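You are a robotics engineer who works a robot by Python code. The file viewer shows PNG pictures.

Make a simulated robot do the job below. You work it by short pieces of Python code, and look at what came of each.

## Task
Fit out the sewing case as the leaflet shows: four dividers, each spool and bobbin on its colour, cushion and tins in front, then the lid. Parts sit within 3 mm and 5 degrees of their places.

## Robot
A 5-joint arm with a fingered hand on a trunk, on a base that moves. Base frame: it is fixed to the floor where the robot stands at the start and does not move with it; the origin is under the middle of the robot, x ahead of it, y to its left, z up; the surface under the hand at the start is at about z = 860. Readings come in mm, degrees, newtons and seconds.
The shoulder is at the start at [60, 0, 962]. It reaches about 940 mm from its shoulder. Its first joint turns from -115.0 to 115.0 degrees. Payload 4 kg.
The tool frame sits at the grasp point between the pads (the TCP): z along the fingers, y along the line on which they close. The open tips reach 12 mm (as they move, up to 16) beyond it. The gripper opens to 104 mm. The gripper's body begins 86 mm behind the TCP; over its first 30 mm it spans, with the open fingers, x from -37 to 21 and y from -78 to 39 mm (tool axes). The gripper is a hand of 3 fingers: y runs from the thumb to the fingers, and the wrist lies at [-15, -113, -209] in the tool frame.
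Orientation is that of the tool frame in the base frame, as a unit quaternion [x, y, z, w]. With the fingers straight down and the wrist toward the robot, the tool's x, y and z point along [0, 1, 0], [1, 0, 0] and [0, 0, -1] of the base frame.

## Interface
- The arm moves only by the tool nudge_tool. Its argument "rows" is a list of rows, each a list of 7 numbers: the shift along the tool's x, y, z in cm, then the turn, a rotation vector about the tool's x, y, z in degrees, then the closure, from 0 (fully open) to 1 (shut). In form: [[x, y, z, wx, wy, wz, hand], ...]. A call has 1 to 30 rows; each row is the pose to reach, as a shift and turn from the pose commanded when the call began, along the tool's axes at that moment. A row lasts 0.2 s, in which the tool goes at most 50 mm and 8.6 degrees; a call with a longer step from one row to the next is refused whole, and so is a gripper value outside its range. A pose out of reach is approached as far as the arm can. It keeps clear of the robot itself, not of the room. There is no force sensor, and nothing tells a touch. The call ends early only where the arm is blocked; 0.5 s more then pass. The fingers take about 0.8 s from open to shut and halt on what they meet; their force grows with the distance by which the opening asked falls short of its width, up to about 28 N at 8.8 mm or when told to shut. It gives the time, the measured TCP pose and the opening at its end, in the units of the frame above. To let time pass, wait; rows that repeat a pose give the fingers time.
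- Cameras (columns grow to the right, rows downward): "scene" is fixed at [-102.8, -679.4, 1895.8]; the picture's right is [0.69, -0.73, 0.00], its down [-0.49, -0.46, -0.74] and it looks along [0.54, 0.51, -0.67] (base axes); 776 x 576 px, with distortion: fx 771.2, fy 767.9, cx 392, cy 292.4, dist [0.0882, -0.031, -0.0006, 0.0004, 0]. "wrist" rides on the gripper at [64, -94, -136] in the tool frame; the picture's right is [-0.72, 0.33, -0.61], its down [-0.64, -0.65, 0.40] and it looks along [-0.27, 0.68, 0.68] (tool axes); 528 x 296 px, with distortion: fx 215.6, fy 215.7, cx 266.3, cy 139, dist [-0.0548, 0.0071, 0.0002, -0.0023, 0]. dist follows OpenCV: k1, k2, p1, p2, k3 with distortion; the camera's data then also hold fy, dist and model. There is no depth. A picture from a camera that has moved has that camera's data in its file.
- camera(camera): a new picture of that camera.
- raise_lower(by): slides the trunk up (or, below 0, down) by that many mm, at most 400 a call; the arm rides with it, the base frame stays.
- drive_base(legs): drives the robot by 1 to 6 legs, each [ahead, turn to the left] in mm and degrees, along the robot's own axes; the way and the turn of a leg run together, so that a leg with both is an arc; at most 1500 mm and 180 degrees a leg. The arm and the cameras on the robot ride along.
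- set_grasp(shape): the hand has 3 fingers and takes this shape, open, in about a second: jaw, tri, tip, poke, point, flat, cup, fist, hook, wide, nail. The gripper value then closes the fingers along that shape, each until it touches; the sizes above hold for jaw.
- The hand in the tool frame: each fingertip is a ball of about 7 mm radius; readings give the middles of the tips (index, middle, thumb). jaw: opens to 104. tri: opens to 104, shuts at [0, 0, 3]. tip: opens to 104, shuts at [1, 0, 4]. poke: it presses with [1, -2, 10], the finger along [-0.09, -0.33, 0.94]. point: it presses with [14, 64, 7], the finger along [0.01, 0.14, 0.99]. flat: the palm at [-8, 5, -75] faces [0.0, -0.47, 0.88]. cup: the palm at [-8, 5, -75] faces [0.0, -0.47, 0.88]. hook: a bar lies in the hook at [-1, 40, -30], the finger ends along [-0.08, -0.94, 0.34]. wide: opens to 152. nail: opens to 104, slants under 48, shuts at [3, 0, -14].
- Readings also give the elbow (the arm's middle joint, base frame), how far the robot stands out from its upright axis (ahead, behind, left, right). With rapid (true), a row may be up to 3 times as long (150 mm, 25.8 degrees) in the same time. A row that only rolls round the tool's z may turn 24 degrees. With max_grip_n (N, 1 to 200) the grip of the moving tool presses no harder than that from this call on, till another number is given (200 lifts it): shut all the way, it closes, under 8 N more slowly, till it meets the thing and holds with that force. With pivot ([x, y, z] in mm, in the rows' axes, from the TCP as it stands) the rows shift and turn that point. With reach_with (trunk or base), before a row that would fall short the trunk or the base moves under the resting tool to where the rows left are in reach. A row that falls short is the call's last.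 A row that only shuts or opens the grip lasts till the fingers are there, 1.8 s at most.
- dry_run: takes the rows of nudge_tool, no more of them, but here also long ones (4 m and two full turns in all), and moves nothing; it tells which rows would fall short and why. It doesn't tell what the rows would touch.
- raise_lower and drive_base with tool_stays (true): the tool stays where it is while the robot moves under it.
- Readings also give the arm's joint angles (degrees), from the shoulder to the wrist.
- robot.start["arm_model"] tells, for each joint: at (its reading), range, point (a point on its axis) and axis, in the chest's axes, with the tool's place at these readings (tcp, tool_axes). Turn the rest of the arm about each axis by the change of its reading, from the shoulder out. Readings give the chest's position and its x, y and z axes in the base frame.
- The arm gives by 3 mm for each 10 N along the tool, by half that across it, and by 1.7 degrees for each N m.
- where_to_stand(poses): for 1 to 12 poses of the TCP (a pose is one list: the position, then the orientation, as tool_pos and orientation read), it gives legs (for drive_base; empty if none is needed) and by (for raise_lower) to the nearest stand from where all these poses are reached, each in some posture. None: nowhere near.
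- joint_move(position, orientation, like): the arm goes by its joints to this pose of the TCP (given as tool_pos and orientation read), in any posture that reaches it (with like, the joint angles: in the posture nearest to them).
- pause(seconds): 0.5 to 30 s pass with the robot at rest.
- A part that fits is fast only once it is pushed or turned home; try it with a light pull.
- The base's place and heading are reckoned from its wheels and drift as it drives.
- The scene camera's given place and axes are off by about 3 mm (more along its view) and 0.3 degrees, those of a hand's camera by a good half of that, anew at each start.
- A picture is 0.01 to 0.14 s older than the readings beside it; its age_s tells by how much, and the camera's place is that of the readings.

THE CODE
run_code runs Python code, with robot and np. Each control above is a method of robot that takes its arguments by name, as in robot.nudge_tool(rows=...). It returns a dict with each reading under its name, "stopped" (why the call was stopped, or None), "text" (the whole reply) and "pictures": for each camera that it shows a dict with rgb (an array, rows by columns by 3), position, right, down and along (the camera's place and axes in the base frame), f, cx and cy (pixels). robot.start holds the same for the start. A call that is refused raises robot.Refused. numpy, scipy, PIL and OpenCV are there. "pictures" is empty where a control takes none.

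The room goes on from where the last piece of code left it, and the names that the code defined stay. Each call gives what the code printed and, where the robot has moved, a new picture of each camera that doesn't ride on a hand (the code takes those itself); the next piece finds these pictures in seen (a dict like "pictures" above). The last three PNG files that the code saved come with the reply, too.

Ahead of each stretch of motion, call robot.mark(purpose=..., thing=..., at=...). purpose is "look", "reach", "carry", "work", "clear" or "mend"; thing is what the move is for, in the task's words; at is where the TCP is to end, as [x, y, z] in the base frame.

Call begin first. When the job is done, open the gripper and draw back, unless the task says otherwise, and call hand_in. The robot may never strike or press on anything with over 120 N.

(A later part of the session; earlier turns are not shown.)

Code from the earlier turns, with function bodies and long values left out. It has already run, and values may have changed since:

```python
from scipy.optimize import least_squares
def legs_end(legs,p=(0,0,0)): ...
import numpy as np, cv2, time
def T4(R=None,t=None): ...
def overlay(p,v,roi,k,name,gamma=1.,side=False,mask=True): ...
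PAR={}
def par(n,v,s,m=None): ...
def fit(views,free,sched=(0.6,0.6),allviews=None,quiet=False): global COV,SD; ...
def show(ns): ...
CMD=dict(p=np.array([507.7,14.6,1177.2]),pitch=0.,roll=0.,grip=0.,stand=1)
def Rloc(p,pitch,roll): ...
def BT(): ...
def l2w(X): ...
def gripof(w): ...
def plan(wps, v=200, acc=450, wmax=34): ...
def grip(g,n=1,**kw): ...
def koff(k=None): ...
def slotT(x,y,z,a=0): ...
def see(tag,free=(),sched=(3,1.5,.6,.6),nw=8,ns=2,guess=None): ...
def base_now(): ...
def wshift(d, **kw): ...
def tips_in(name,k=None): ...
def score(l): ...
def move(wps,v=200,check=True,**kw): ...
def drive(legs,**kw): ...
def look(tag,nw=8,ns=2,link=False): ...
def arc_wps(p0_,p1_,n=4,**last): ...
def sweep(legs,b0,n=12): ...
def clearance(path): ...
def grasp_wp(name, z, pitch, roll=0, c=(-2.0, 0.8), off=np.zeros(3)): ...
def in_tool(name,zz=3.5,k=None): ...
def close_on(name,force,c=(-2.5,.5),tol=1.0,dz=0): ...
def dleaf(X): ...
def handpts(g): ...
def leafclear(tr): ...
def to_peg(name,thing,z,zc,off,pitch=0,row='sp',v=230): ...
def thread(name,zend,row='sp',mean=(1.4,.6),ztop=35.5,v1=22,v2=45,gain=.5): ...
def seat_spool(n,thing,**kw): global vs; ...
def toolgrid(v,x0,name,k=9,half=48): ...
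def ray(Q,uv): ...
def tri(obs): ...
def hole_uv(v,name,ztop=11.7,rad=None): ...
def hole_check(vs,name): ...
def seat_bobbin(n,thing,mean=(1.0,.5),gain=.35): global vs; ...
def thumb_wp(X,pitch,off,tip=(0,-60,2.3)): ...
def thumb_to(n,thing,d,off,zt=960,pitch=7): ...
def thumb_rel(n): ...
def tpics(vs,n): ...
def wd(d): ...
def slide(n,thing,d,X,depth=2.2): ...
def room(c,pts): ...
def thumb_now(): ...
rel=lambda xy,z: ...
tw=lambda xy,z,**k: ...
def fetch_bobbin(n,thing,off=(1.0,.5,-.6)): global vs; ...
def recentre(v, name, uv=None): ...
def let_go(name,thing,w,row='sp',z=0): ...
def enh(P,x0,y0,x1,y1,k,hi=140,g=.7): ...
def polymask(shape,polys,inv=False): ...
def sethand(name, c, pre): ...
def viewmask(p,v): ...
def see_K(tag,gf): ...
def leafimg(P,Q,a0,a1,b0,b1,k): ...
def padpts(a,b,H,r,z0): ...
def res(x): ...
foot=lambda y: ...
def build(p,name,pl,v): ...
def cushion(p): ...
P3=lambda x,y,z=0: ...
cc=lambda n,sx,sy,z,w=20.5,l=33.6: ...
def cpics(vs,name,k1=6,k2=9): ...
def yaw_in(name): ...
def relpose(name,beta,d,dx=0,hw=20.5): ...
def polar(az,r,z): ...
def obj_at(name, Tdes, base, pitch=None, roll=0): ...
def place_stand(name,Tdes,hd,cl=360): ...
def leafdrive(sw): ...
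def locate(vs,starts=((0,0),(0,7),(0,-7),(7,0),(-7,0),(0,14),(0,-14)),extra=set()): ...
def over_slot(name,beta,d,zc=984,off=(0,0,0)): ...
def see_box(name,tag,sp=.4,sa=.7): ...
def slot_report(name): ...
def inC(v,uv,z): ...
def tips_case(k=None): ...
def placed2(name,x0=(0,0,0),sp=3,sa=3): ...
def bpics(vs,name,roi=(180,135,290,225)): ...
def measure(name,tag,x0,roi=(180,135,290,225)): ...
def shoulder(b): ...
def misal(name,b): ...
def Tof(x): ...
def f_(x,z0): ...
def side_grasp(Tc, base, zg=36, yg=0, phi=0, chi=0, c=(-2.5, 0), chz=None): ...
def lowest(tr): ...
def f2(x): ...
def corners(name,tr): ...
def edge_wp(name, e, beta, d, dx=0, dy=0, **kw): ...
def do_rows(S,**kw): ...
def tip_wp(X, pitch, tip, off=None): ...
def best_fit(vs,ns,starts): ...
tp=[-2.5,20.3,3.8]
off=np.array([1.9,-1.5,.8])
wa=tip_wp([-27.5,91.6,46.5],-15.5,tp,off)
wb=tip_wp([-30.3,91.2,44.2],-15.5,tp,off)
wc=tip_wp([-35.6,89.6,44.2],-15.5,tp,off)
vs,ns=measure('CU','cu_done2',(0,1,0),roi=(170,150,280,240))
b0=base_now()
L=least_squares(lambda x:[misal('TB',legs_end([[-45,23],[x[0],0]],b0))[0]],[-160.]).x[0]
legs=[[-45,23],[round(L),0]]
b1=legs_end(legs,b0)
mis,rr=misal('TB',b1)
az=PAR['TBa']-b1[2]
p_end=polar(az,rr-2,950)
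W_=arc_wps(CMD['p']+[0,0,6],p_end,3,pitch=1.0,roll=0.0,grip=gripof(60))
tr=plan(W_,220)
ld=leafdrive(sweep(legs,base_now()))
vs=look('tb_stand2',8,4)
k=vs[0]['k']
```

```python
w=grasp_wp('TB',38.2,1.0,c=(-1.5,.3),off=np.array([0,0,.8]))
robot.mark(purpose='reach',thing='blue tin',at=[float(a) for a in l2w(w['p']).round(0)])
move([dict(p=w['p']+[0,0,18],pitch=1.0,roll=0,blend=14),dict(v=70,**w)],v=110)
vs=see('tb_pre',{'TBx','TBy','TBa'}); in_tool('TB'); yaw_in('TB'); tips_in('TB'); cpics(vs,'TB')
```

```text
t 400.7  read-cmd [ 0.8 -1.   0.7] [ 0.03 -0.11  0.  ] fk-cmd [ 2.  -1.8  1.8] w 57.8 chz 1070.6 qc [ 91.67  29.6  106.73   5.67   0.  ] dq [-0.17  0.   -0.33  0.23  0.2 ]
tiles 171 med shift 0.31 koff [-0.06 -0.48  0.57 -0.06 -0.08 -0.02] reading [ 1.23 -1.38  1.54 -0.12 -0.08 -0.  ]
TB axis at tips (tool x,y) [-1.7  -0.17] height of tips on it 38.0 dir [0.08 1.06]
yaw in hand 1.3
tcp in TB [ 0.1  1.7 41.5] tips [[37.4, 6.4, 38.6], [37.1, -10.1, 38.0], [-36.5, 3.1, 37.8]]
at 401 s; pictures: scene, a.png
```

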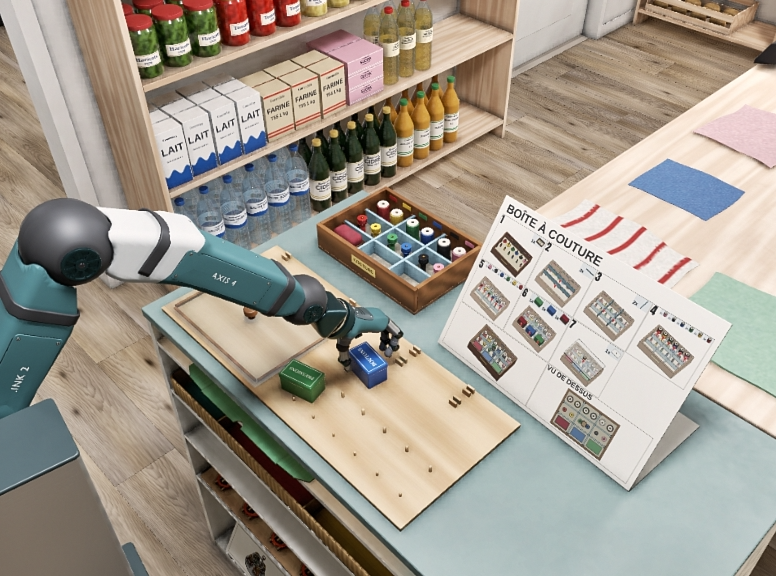

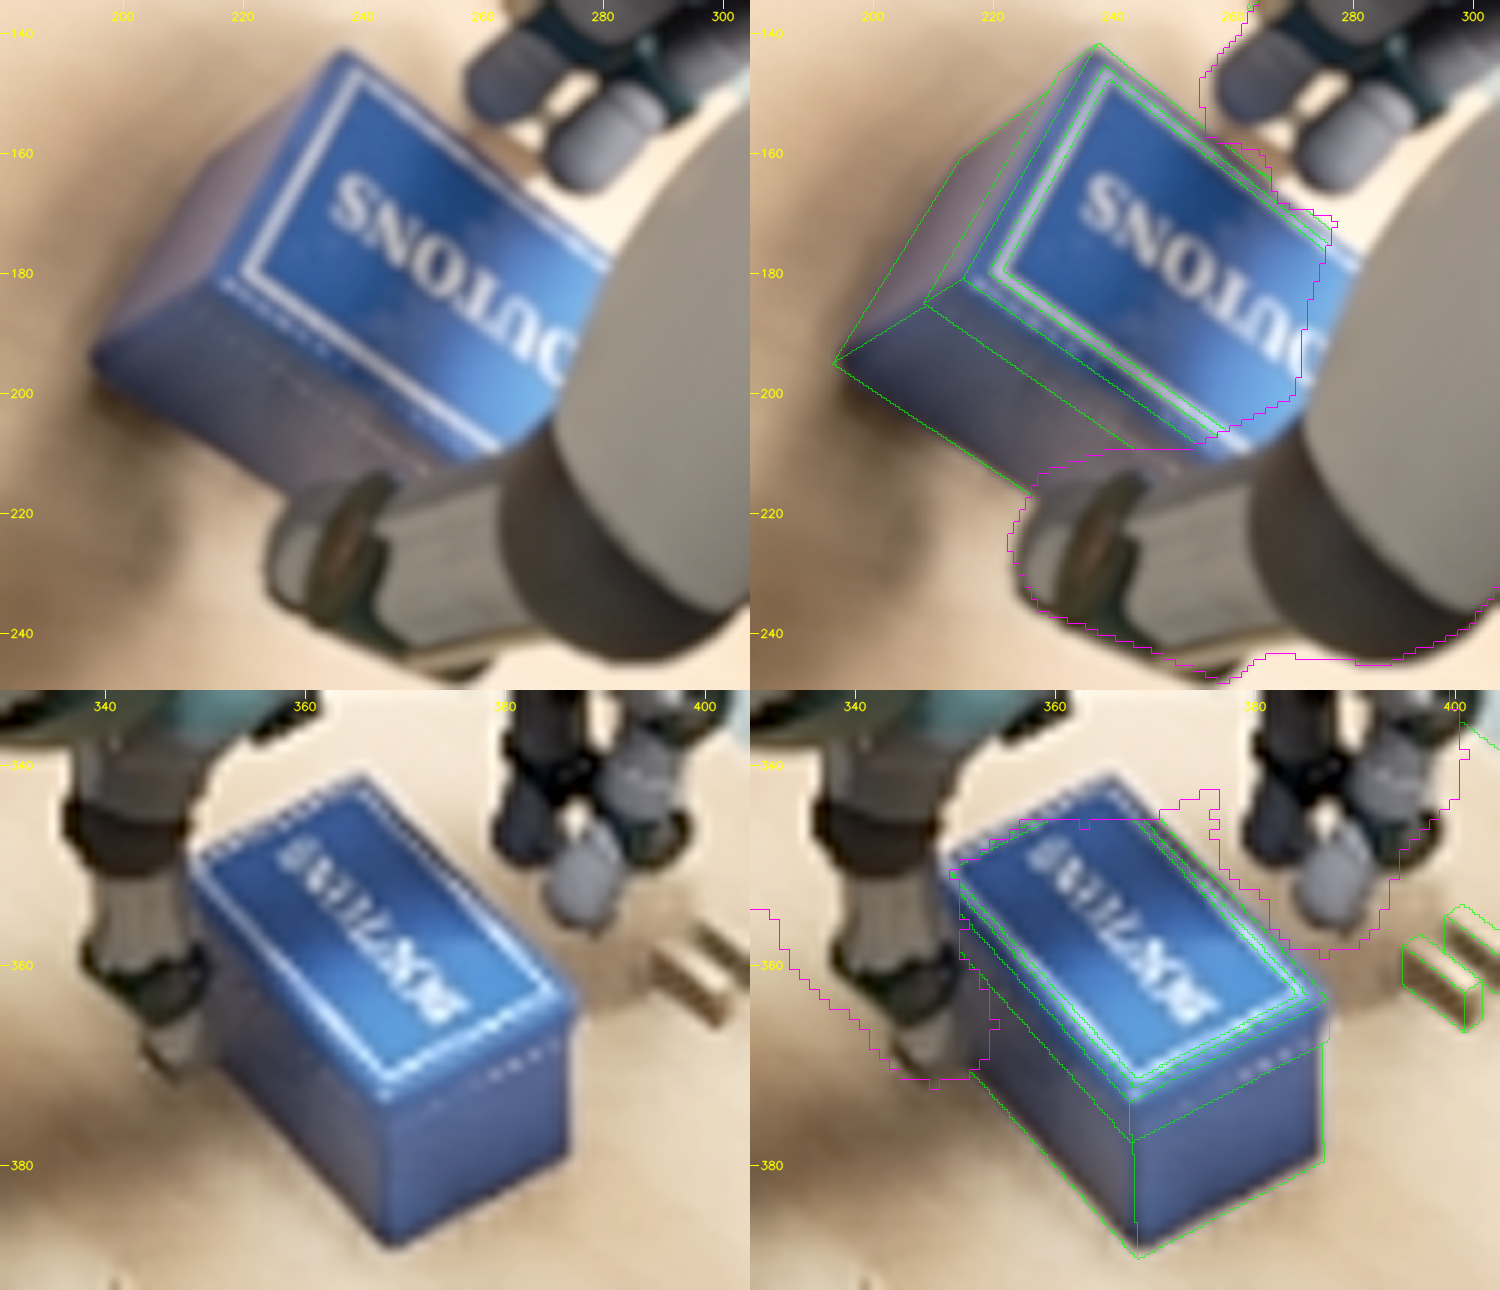

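```python
gf=close_on('TB',10,c=(-1.7,-.17))
vs=see('tb_grip',gf,(3,1.5,.6,.6)); print(np.round([PAR[n] for n in sorted(gf)],2),score(vs[0]['lin'])); tips_in('TB'); yaw_in('TB')
Td=relpose('TB',11,5,dx=1); st=place_stand('TB',Td,55,cl=361); print(st,obj_at('TB',Td,st))
b0=base_now()
o_=least_squares(lambda x:[obj_at('TB',Td,legs_end([[x[0],x[1]]],b0))[1][2]*10,clearance(sweep([[x[0],x[1]]],b0))[-1]-361],[120,-23],diff_step=1e-3); legs=[[round(o_.x[0]),round(o_.x[1])]]
b1=legs_end(legs,b0); print(legs,b1.round(1),obj_at('TB',Td,b1),clearance(sweep(legs,b0)).min())
```

```text
TB axis at tips (tool x,y) [-1.7  -0.17] height of tips on it 38.0 dir [0.08 1.06]
t 402.2  read-cmd [ 0.8 -0.9  0.8] [-0.14 -0.12  0.  ] fk-cmd [ 2.  -1.8  1.8] w 37.5 chz 1070.6 qc [ 91.67  29.6  106.73   5.67   0.  ] dq [-0.17  0.   -0.33  0.23  0.2 ]
[[6.4, 25.3, 4.3], [-10.8, 26.8, 4.4], [0.2, -27.4, 2.8]]
tiles 169 med shift 0.28 koff [-0.07 -0.31  0.74  0.   -0.05  0.02] reading [ 1.26 -1.33  1.6  -0.12 -0.08  0.  ]
[-0.79  0.49  0.31  0.56  0.43  0.04] 2.636071238275656
tcp in TB [ 0.6  1.6 41.2] tips [[26.2, 7.4, 37.5], [27.3, -9.9, 37.5], [-26.7, 2.4, 37.6]]
yaw in hand 1.4
[ -9.48624111 162.88652525  55.        ] ({'p': array([ 444.27752887, -632.35111311,  918.37056688]), 'pitch': np.float64(-9.511229520781406), 'roll': 0}, array([ 7.42895344e-01,  1.21630433e-12, -1.87846146e-10]), np.float64(666.8546345895462))
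[[124, -18]] [-10.4 160.9  60.1] ({'p': array([ 388.48649533, -669.15599946,  918.37050649]), 'pitch': np.float64(-9.511639392790702), 'roll': 0}, array([ 7.49022879e-01,  2.05719530e-04, -3.14721833e-02]), np.float64(672.3024587282332)) 361.2609042201838
at 402 s; pictures: scene
```

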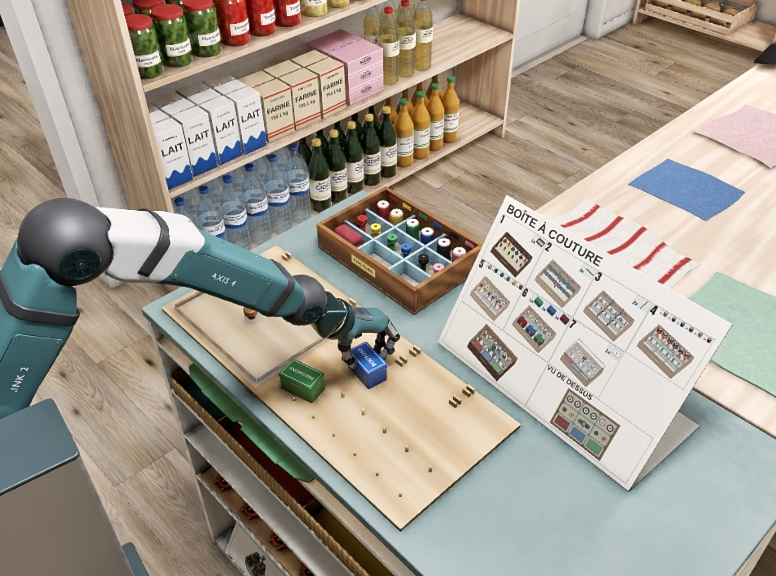

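```python
robot.mark(purpose='carry',thing='blue tin',at=[760.,163.,918.])
a0=np.degrees(np.arctan2(CMD['p'][1],CMD['p'][0]-60)); print(a0)
W_=[dict(p=CMD['p']+[0,0,40],blend=25,v=120),dict(p=polar(-78,625,982),pitch=-3)]
tr=plan(W_,200); print(leafclear(tr)); move(W_,v=200)
ld=leafdrive(sweep(legs,base_now())); print(ld); assert ld>45
vs=see_box('TB','tb_lift',sp=.6,sa=1.2); tips_in('TB')
o_=least_squares(lambda x:[obj_at('TB',Td,legs_end([[x[0],x[1]]],b0))[1][2]*10,clearance(sweep([[x[0],x[1]]],b0))[-1]-361],[120,-20],diff_step=1e-3); legs=[[round(o_.x[0]),round(o_.x[1])]]; print(legs)
drive(legs)
vs=look('tb_stand3',8,4); k=vs[0]['k']
for i in range(6): par('k%d_%d'%(k,i),0,.7 if i<3 else .1)
locate(vs); print(obj_at('TB',Td,base_now()))
overlay(PAR,vs[0],(0,0,400,296),3,'a.png',gamma=.8)
```

```text
-90.20924831387995
140.41166325741986
t 404.2  read-cmd [ 1.   2.  -0.1] [ 0.32 -0.   -0.03] fk-cmd [2.1 1.1 1.1] w 35.5 chz 1070.6 qc [79.38 29.46 91.59 24.96  0.  ] dq [-0.18 -0.06 -0.19  0.54  0.3 ]
99.63500283797583
tiles 255 med shift 0.22 koff [-0.1   1.06  0.26  0.28 -0.05 -0.07] reading [ 0.96  1.2   0.98  0.27 -0.1  -0.08]
in-hand change [-0.19  0.22 -0.5  -0.14 -0.29  0.05] score 2.78
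tcp in TB [ 1.   1.3 41.6] tips [[25.7, 7.9, 38.5], [26.0, -9.5, 37.5], [-26.9, 1.7, 37.5]]
[[124, -18]]
stand 19 odometry [-11.18 160.47  60.54] asked [-10.41 160.9   60.1 ]
sync: shift [1.53 1.41 0.1 ] off-plane [ 0. -0.  0.] err 0.41
t 406.0  read-cmd [ 0.4 -0.5  0.3] [-0.01 -0.14 -0.06] fk-cmd [ 0.6 -0.7  0.4] w 36.6 chz 1069.8 qc [79.23 29.31 91.62 25.27  0.27] dq [-0.03  0.09 -0.22  0.13  0.03]
(0, 0) [60.4, -10.0, 160.2] 2.91
base [-10.  160.8  60.4] koff [ 0.01 -0.01 -0.1  -0.04  0.03 -0.  ] score 2.89
({'p': array([ 385.17860319, -671.13771587,  918.77711691]), 'pitch': np.float64(-9.799787901692014), 'roll': 0}, array([ 6.21447585e-01,  1.29149141e-05, -2.38141666e-03]), np.float64(673.9298498044535))
at 406 s; pictures: scene, a.png
```

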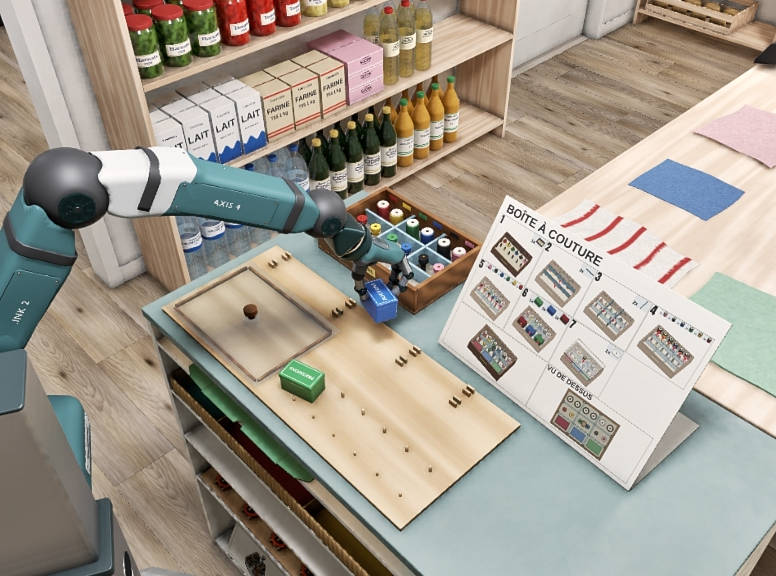

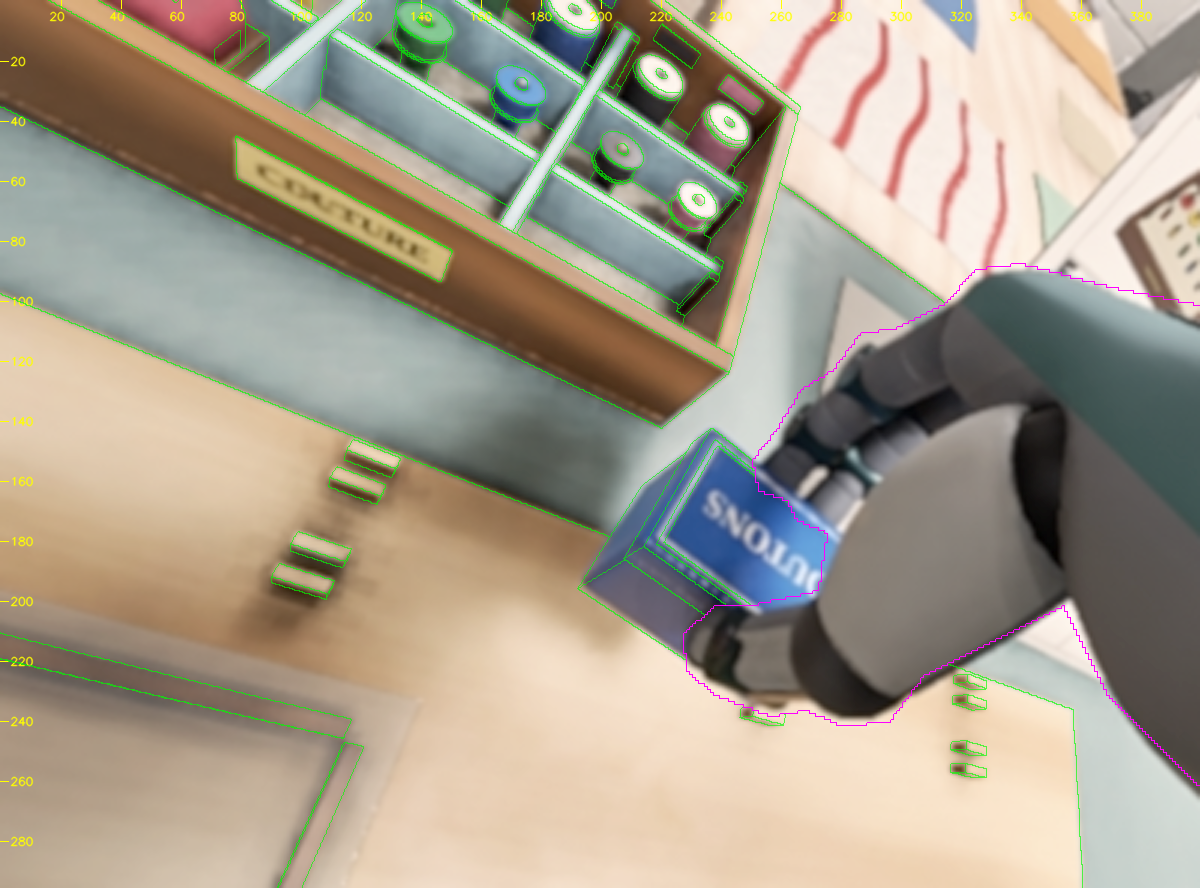

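```python
robot.mark(purpose='carry',thing='blue tin',at=[760.,163.,919.])
over_slot('TB',11,24,off=(1.0,-1.5,0))
vs=see_box('TB','tb_over'); e,ft=slot_report('TB'); cpics(vs,'TB')
```

```text
[ 0.8   0.   -0.24] 675
leaflet 115
t 408.5  read-cmd [ 0.8 -0.5 -0.2] [-0.01 -0.14 -0.08] fk-cmd [ 1.  -0.3 -0.5] w 35.8 chz 1069.8 qc [65.35 60.05 42.99 49.76  0.27] dq [-0.05  0.35 -0.59  0.34  0.03]
tiles 343 med shift 0.27 koff [ 0.68 -1.11 -0.72  0.02 -0.24  0.09] reading [ 0.59 -0.38 -0.26  0.02 -0.   -0.01]
in-hand change [ 0.25 -0.04  0.23  0.7  -0.03  0.07] score 2.70
TB far bottom edge rel. goal [-0.13 -0.04 23.47] rot [ 1.69 10.88 -0.23] tips in case [[-27.7, 5.9, 60.2], [-28.4, -11.2, 59.3], [-78.5, 0.8, 69.4]]
at 408 s; pictures: scene, a.png
```

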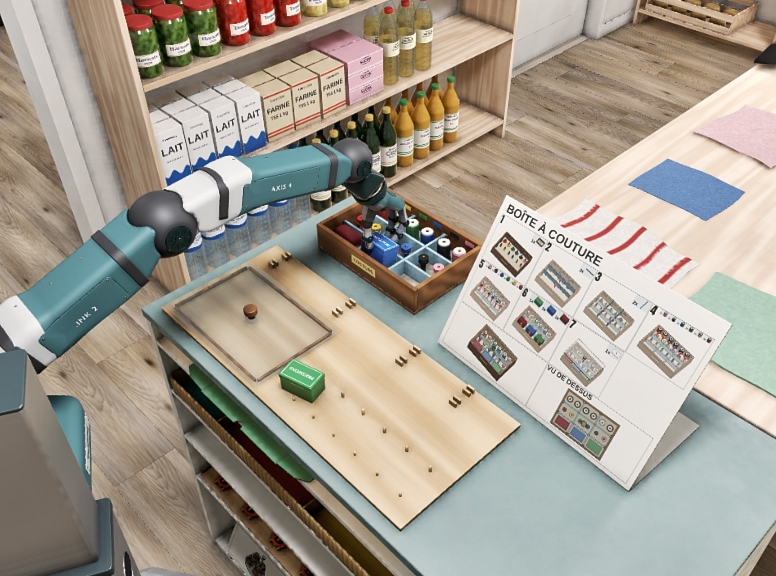

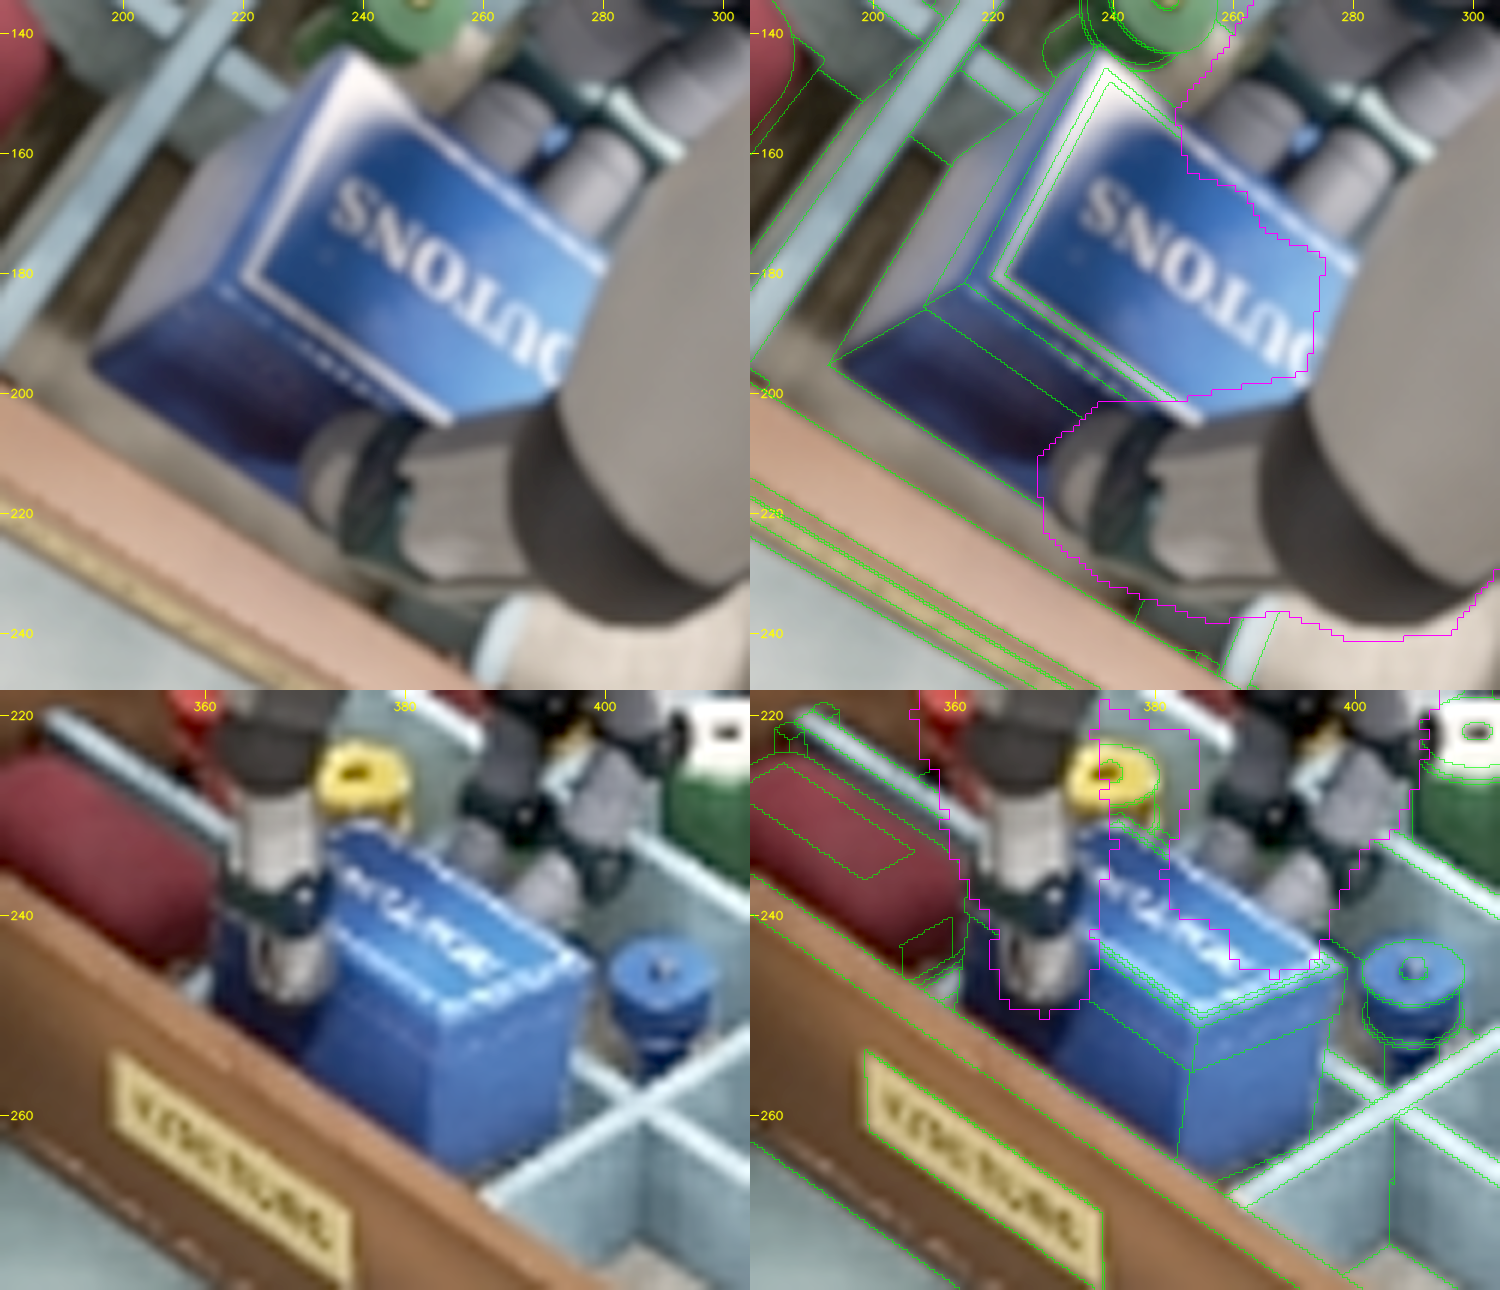

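```python
wb=wshift([-1.2,0,-17.6]); robot.mark(purpose='carry',thing='blue tin',at=[float(a) for a in l2w(wb['p']).round(0)])
move([wb],v=50)
vs=see_box('TB','tb_low'); e,ft=slot_report('TB'); cpics(vs,'TB')
```

```text
t 409.4  read-cmd [ 0.5 -1.1  0.4] [-0.07  0.01 -0.06] fk-cmd [-0.2 -0.8  0.8] w 37.0 chz 1069.8 qc [65.35 60.48 45.04 47.28  0.27] dq [ 0.05  0.12 -0.34  0.22  0.03]
tiles 350 med shift 0.28 koff [-0.46 -0.86 -0.27 -0.04 -0.23  0.06] reading [-0.4  -0.96  0.39 -0.03 -0.04 -0.06]
in-hand change [ 0.32  0.7   0.11  0.12 -0.21 -0.84] score 2.60
TB far bottom edge rel. goal [-1.68 -0.6   6.48] rot [ 1.71 10.63 -1.11] tips in case [[-29.7, 5.0, 43.1], [-30.3, -12.2, 42.2], [-80.3, 2.0, 52.6]]
at 409 s; pictures: scene, a.png
```

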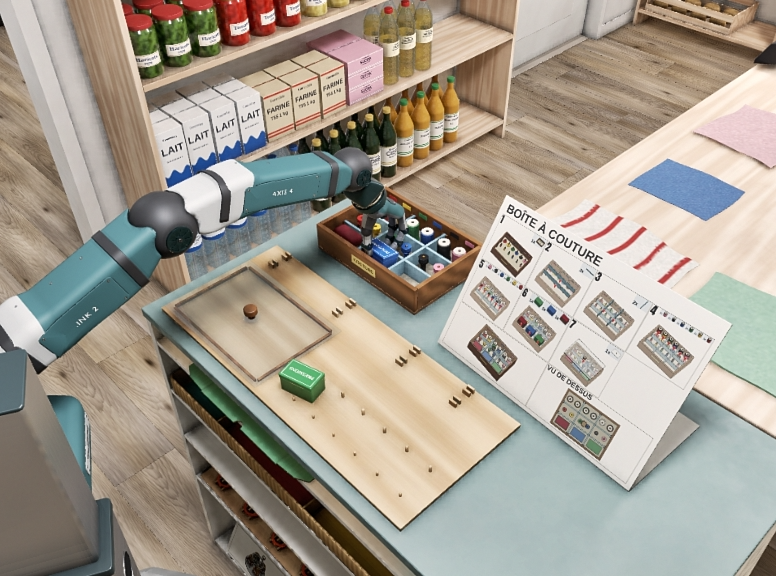

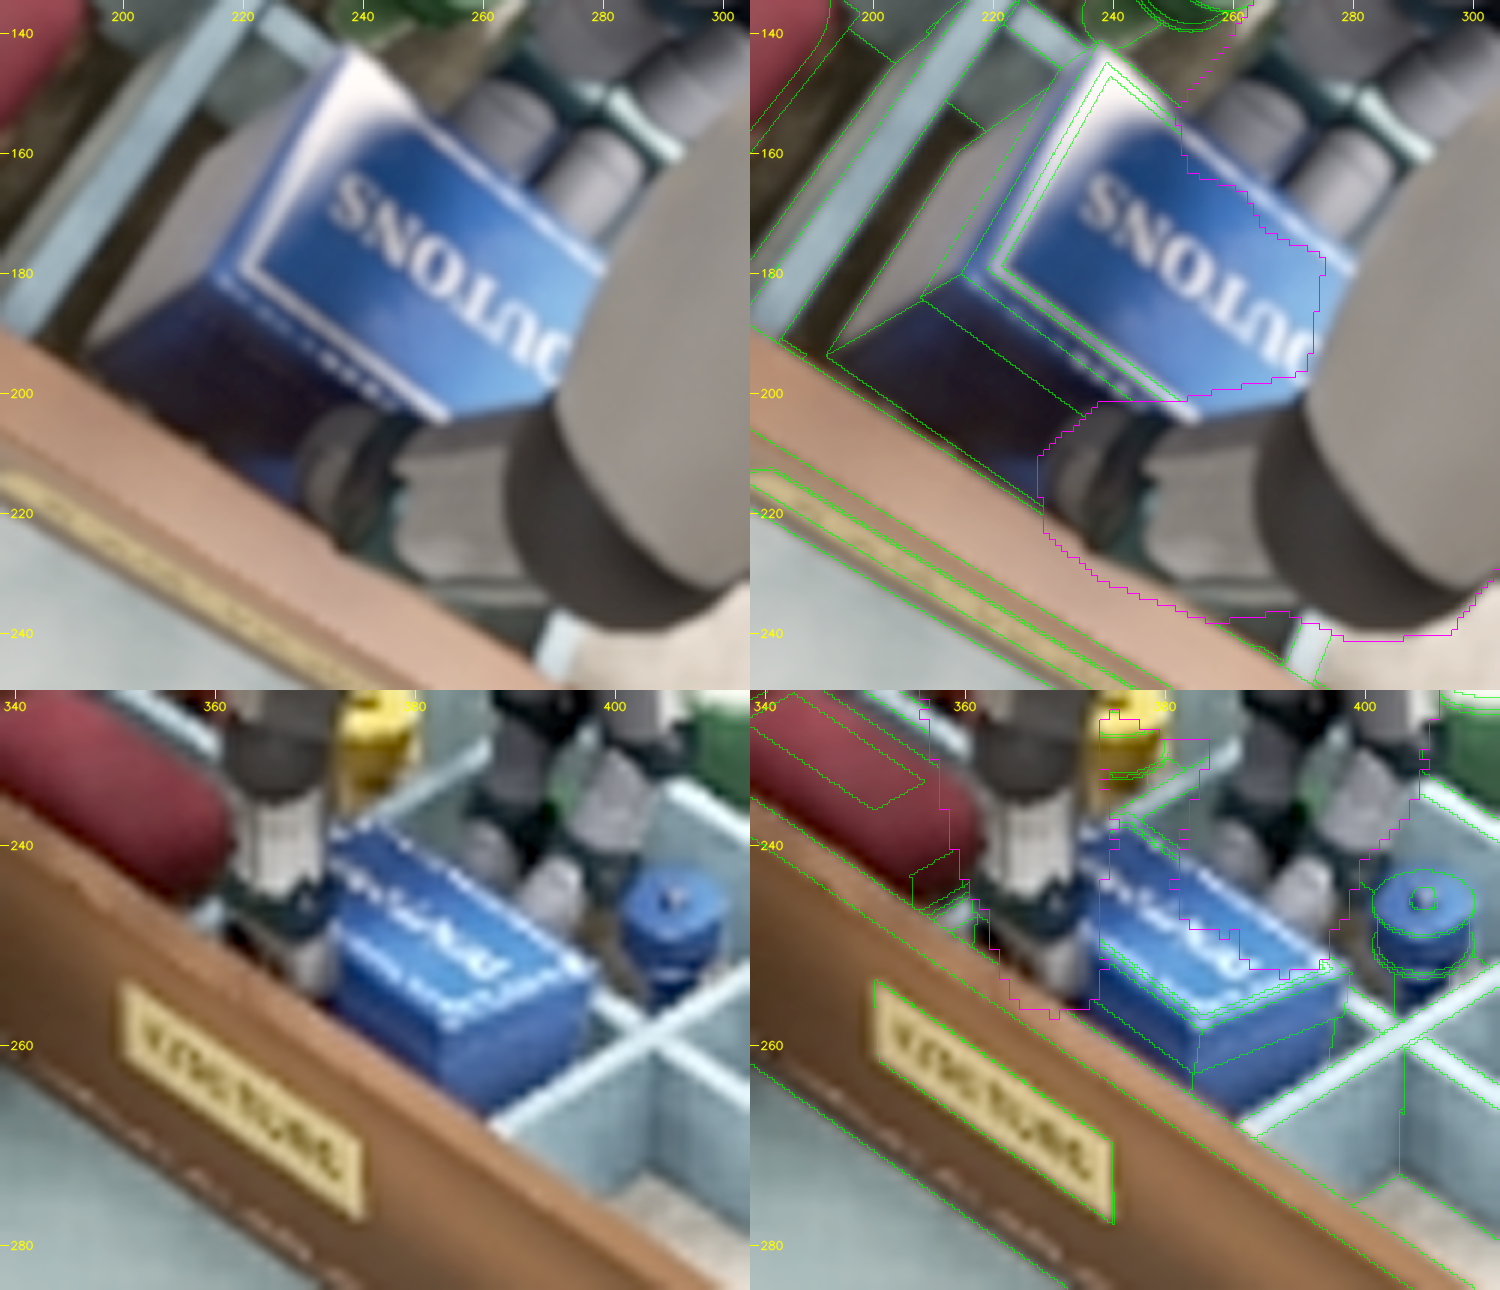

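```python
robot.mark(purpose='clear',thing='blue tin',at=[float(a) for a in l2w(CMD['p']).round(0)])
grip(gripof(44))
vs,ns=measure('TB','tb_rel',(2,0,0),roi=(175,135,285,225)); best_fit(vs,ns,[(-1,0,0),(1.5,0,0),(4,0,0),(6.5,0,0)]); bpics(vs,'TB',(175,135,285,225))
```

```text
t 410.7  read-cmd [ 0.9 -1.3  0.6] [-0.08  0.   -0.06] fk-cmd [-0.  -1.1  0.8] w 43.2 chz 1069.8 qc [65.35 60.48 45.04 47.28  0.27] dq [ 0.05  0.22 -0.54  0.32  0.03]
[[6.0, 28.3, 4.0], [-11.1, 27.8, 3.9], [1.0, -29.0, 2.0]]
tiles 352 med shift 0.30 koff [ 0.02 -1.17 -0.25 -0.09 -0.21  0.04] reading [ 0.11 -1.01  0.99 -0.03 -0.   -0.07]
qTB0_0 2.37(0.15), qTB0_1 2.15(0.11), qTB0_5 -4.23(0.42)
score 2.67
tips in case [[-25.6, 5.2, 42.1], [-26.6, -11.9, 42.2], [-81.9, 1.8, 53.6]]
(-1, 0, 0) [-0.66  0.68 -1.9 ] 3.975 4.255
(1.5, 0, 0) [ 1.7   0.94 -1.25] 3.736 4.168
(4, 0, 0) [ 4.29  1.65 -4.31] 3.499 4.102
(6.5, 0, 0) [ 5.84  1.27 -1.18] 3.736 4.272
at 411 s; pictures: scene, a.png
```

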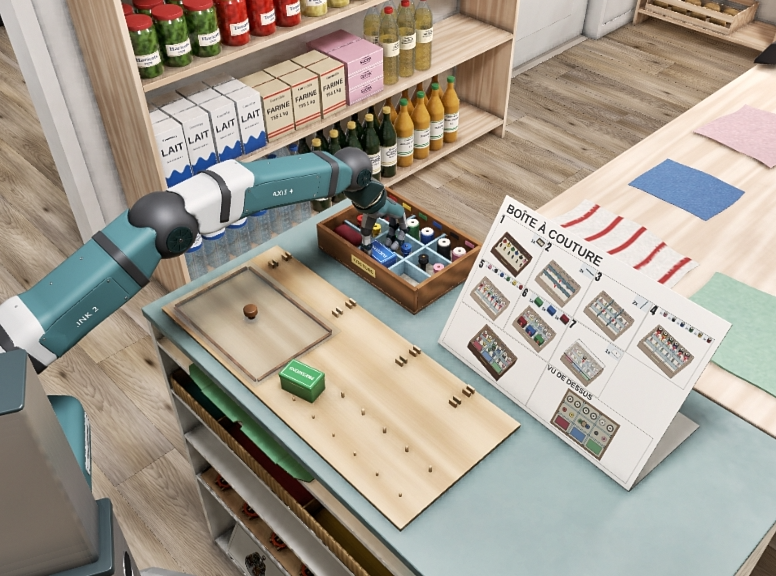

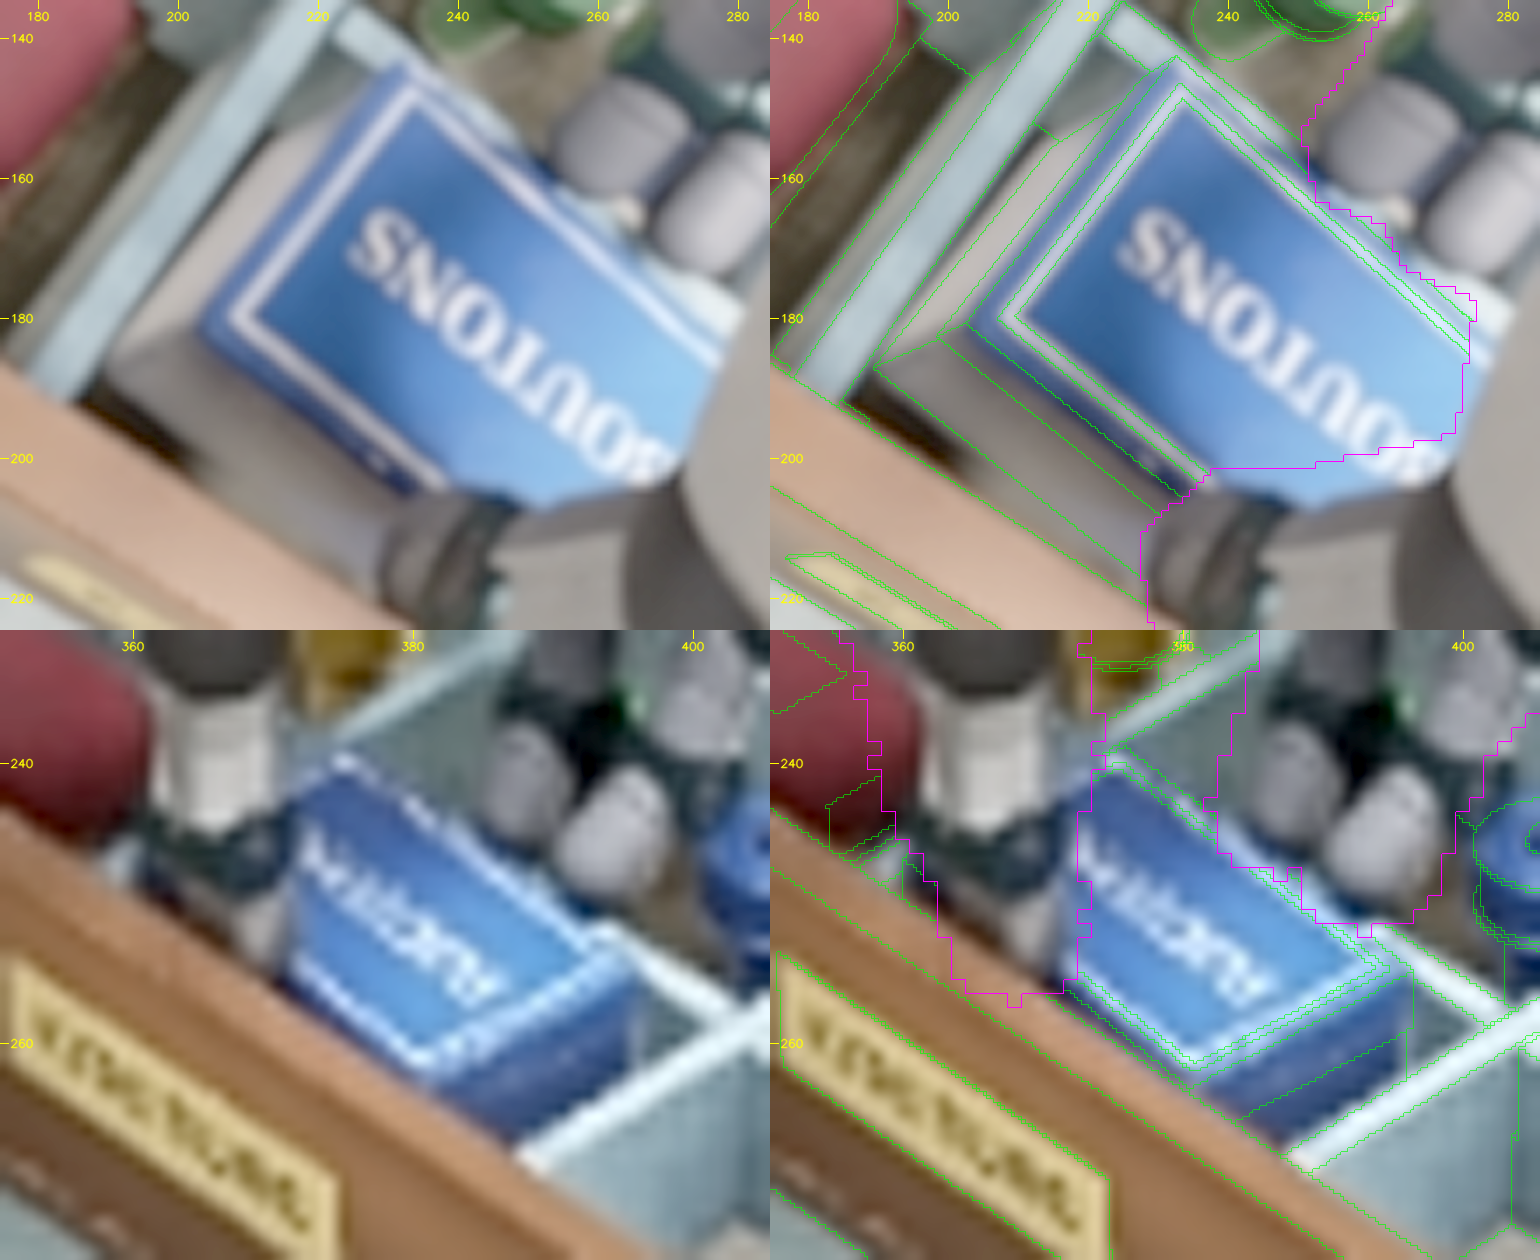

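```python
best_fit(vs,ns,[(3.3,2,-4.3),(3,1,-4),(3.7,2.5,-5)]); bpics(vs,'TB',(175,135,285,225)); tips_in('TB'); print(koff())
x0={n:PAR[n] for n in ns}; fit(vs,set(ns),(1.5,.6,.6,.6),quiet=True); show(ns); print(score(vs[0]['lin'])); PAR.update(x0)
print({k:round(float(v),2) for k,v in PAR.items() if k.startswith('t') and len(k)<5})
```

```text
(3.3, 2, -4.3) [ 4.36  1.95 -4.58] 3.131 4.102
(3, 1, -4) [ 4.27  1.95 -4.71] 3.188 4.12
(3.7, 2.5, -5) [ 4.37  1.94 -4.56] 3.117 4.103
tcp in TB [ 3.2 -1.7 50.8] tips [[30.1, 5.7, 42.1], [30.5, -11.4, 42.2], [-25.8, -2.1, 53.6]]
[ 0.02082321 -1.16641961 -0.25413056 -0.09337102 -0.21210851  0.03619613]
qTB0_0 3.95(0.38), qTB0_1 3.18(0.17), qTB0_2 0.57(0.58), qTB0_3 1.36(0.18), qTB0_4 0.34(0.34), qTB0_5 -4.21(0.21)
2.9354308274173726
{'tf': 7.42, 'tl': 61.01, 'tw': 34.64, 'tw_': 8.69, 'tdv': 5.44, 'tagw': 12.27, 'tbf': 0.86, 'tl2': 33.57, 'tw2': 20.52, 'tlip': 10.52, 'tin': 0.9}
at 411 s; pictures: a.png
```

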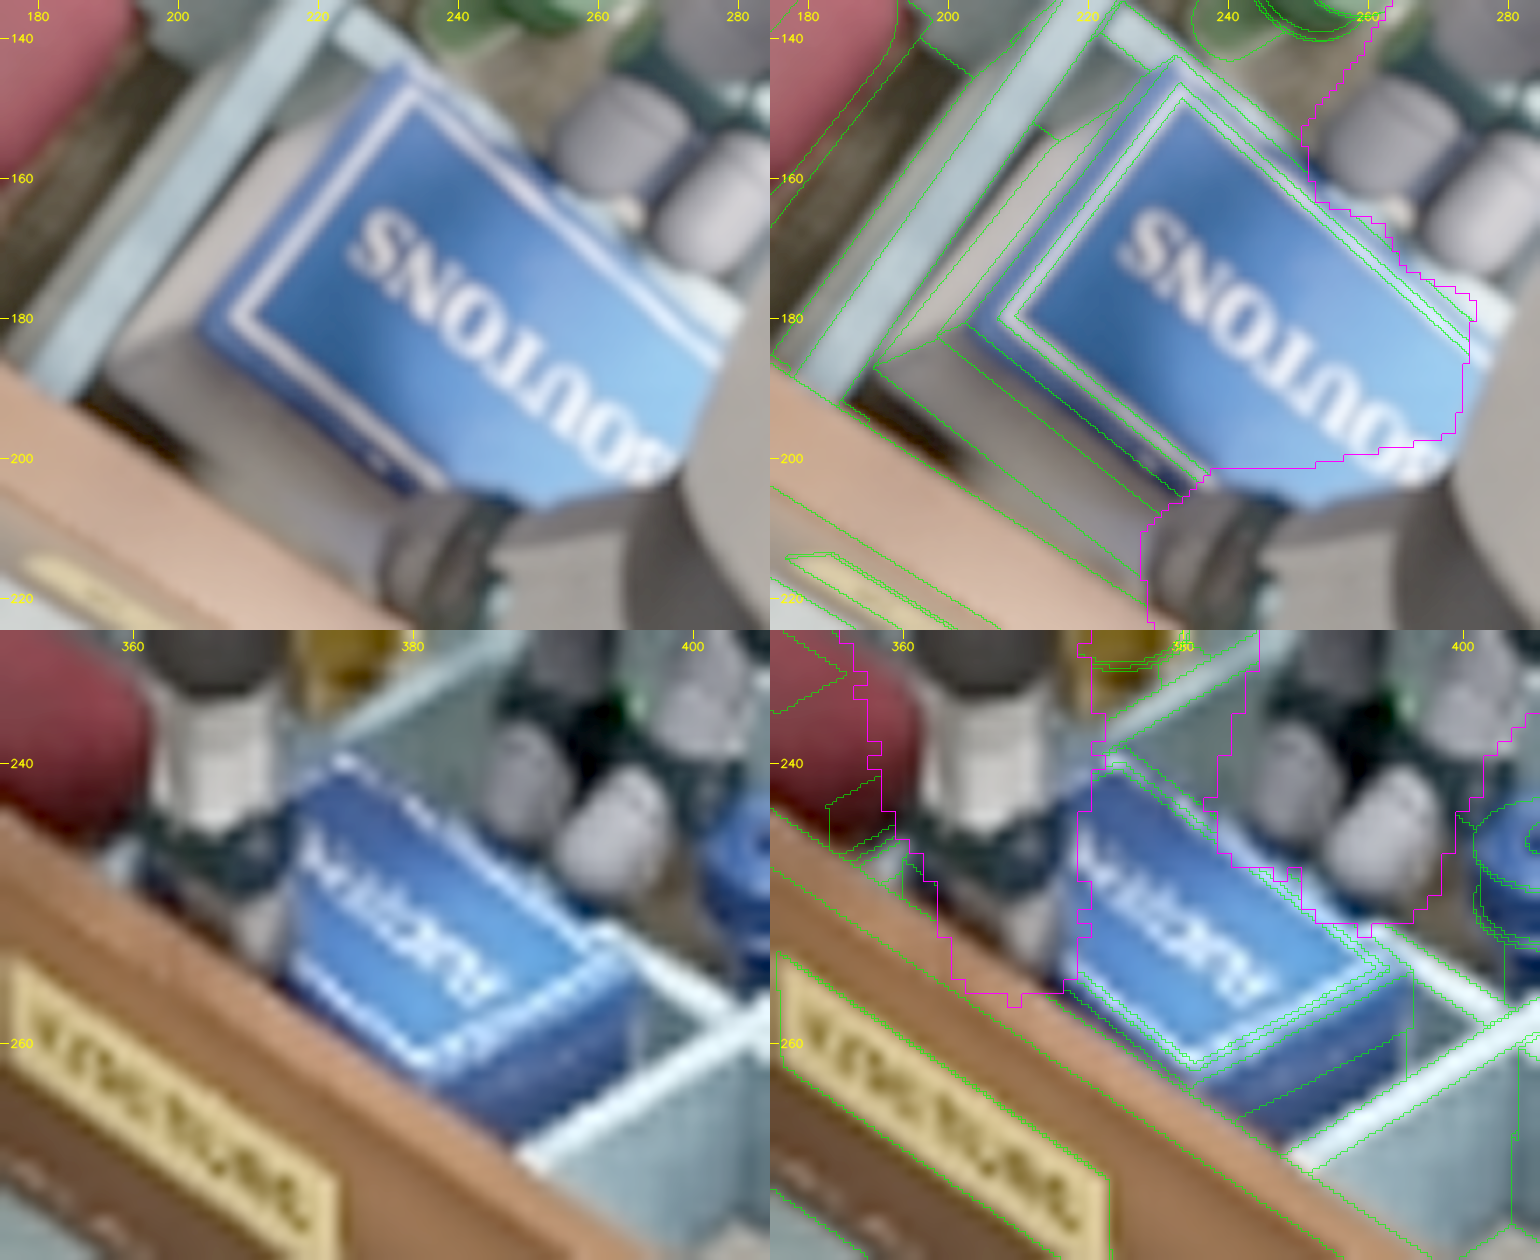

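```python
tp=[-2.5,20.3,3.8]; off=np.array([.2,-1.4,.2])
wa=tip_wp([-24.2,10,45.0],-12,tp,off); wb=tip_wp([-24.5,20.8,43.5],-13,tp,off); wc=tip_wp([-32.9,16.2,43.2],-13,tp,off)
W_=[dict(grip=gripof(32),blend=5,v=60,**wa),dict(grip=gripof(28),blend=1.5,v=50,**wb),dict(v=12,**wc)]
tr=plan(W_,60)
for s in tr:
    T=np.linalg.inv(slotT(0,0,0))@BT()@T4(Rloc(s[:3],s[3],s[4]),s[:3]+off); w_=104*(1-s[5])/2; print((T@[-2.5,w_+6.3,3.8,1])[:3].round(1),(T@[0,-w_-8.3,2.7,1])[:3].round(1))
robot.mark(purpose='work',thing='blue tin',at=[float(a) for a in l2w(wc['p']).round(0)])
move(W_,v=60)
vs,ns=measure('TB','tb_push',(.5,.5,-1),roi=(180,140,290,230)); best_fit(vs,ns,[(-1.5,.5,-1),(.5,.5,-1),(2,1,-2)]); bpics(vs,'TB',(180,130,290,220)); tips_in('TB')
```

```text
[-24.    2.9  43.5] [-75.8   6.5  54.5]
[-22.9  12.5  44.3] [-67.4  15.2  55. ]
[-25.1  20.3  43.5] [-66.4  22.6  54.2]
[-27.3  19.3  43.4] [-68.6  21.6  54.1]
[-29.3  18.2  43.3] [-70.5  20.6  54. ]
[-31.2  17.1  43.3] [-72.5  19.6  53.9]
[-32.9  16.2  43.2] [-74.2  18.8  53.9]
t 412.6  read-cmd [2.5 1.1 1.6] [-0.21 -0.2   0.02] fk-cmd [2.7 0.7 0.7] w 28.5 chz 1069.8 qc [63.89 65.19 35.42 55.4   0.  ] dq [-0.19  0.01 -0.12  0.    0.2 ]
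tiles 339 med shift 0.34 koff [ 2.05 -0.62  0.72 -0.03 -0.41  0.13] reading [ 2.4   0.54  1.32 -0.12 -0.13 -0.03]
qTB1_0 0.50(0.10), qTB1_1 1.40(0.10), qTB1_5 -2.04(0.22)
score 2.71
tips in case [[-27.0, 27.5, 41.5], [-31.9, 10.1, 42.5], [-74.1, 21.0, 54.1]]
(-1.5, 0.5, -1) [-0.16  0.45 -1.57] 3.168 4.524
(0.5, 0.5, -1) [ 0.22  1.36 -1.79] 3.039 4.498
(2, 1, -2) [ 0.59  1.48 -2.25] 2.89 4.488
tcp in TB [ 7.3 19.6 52. ] tips [[31.7, 27.3, 41.5], [27.6, 9.7, 42.5], [-15.0, 18.9, 54.1]]
at 413 s; pictures: scene, a.png
```

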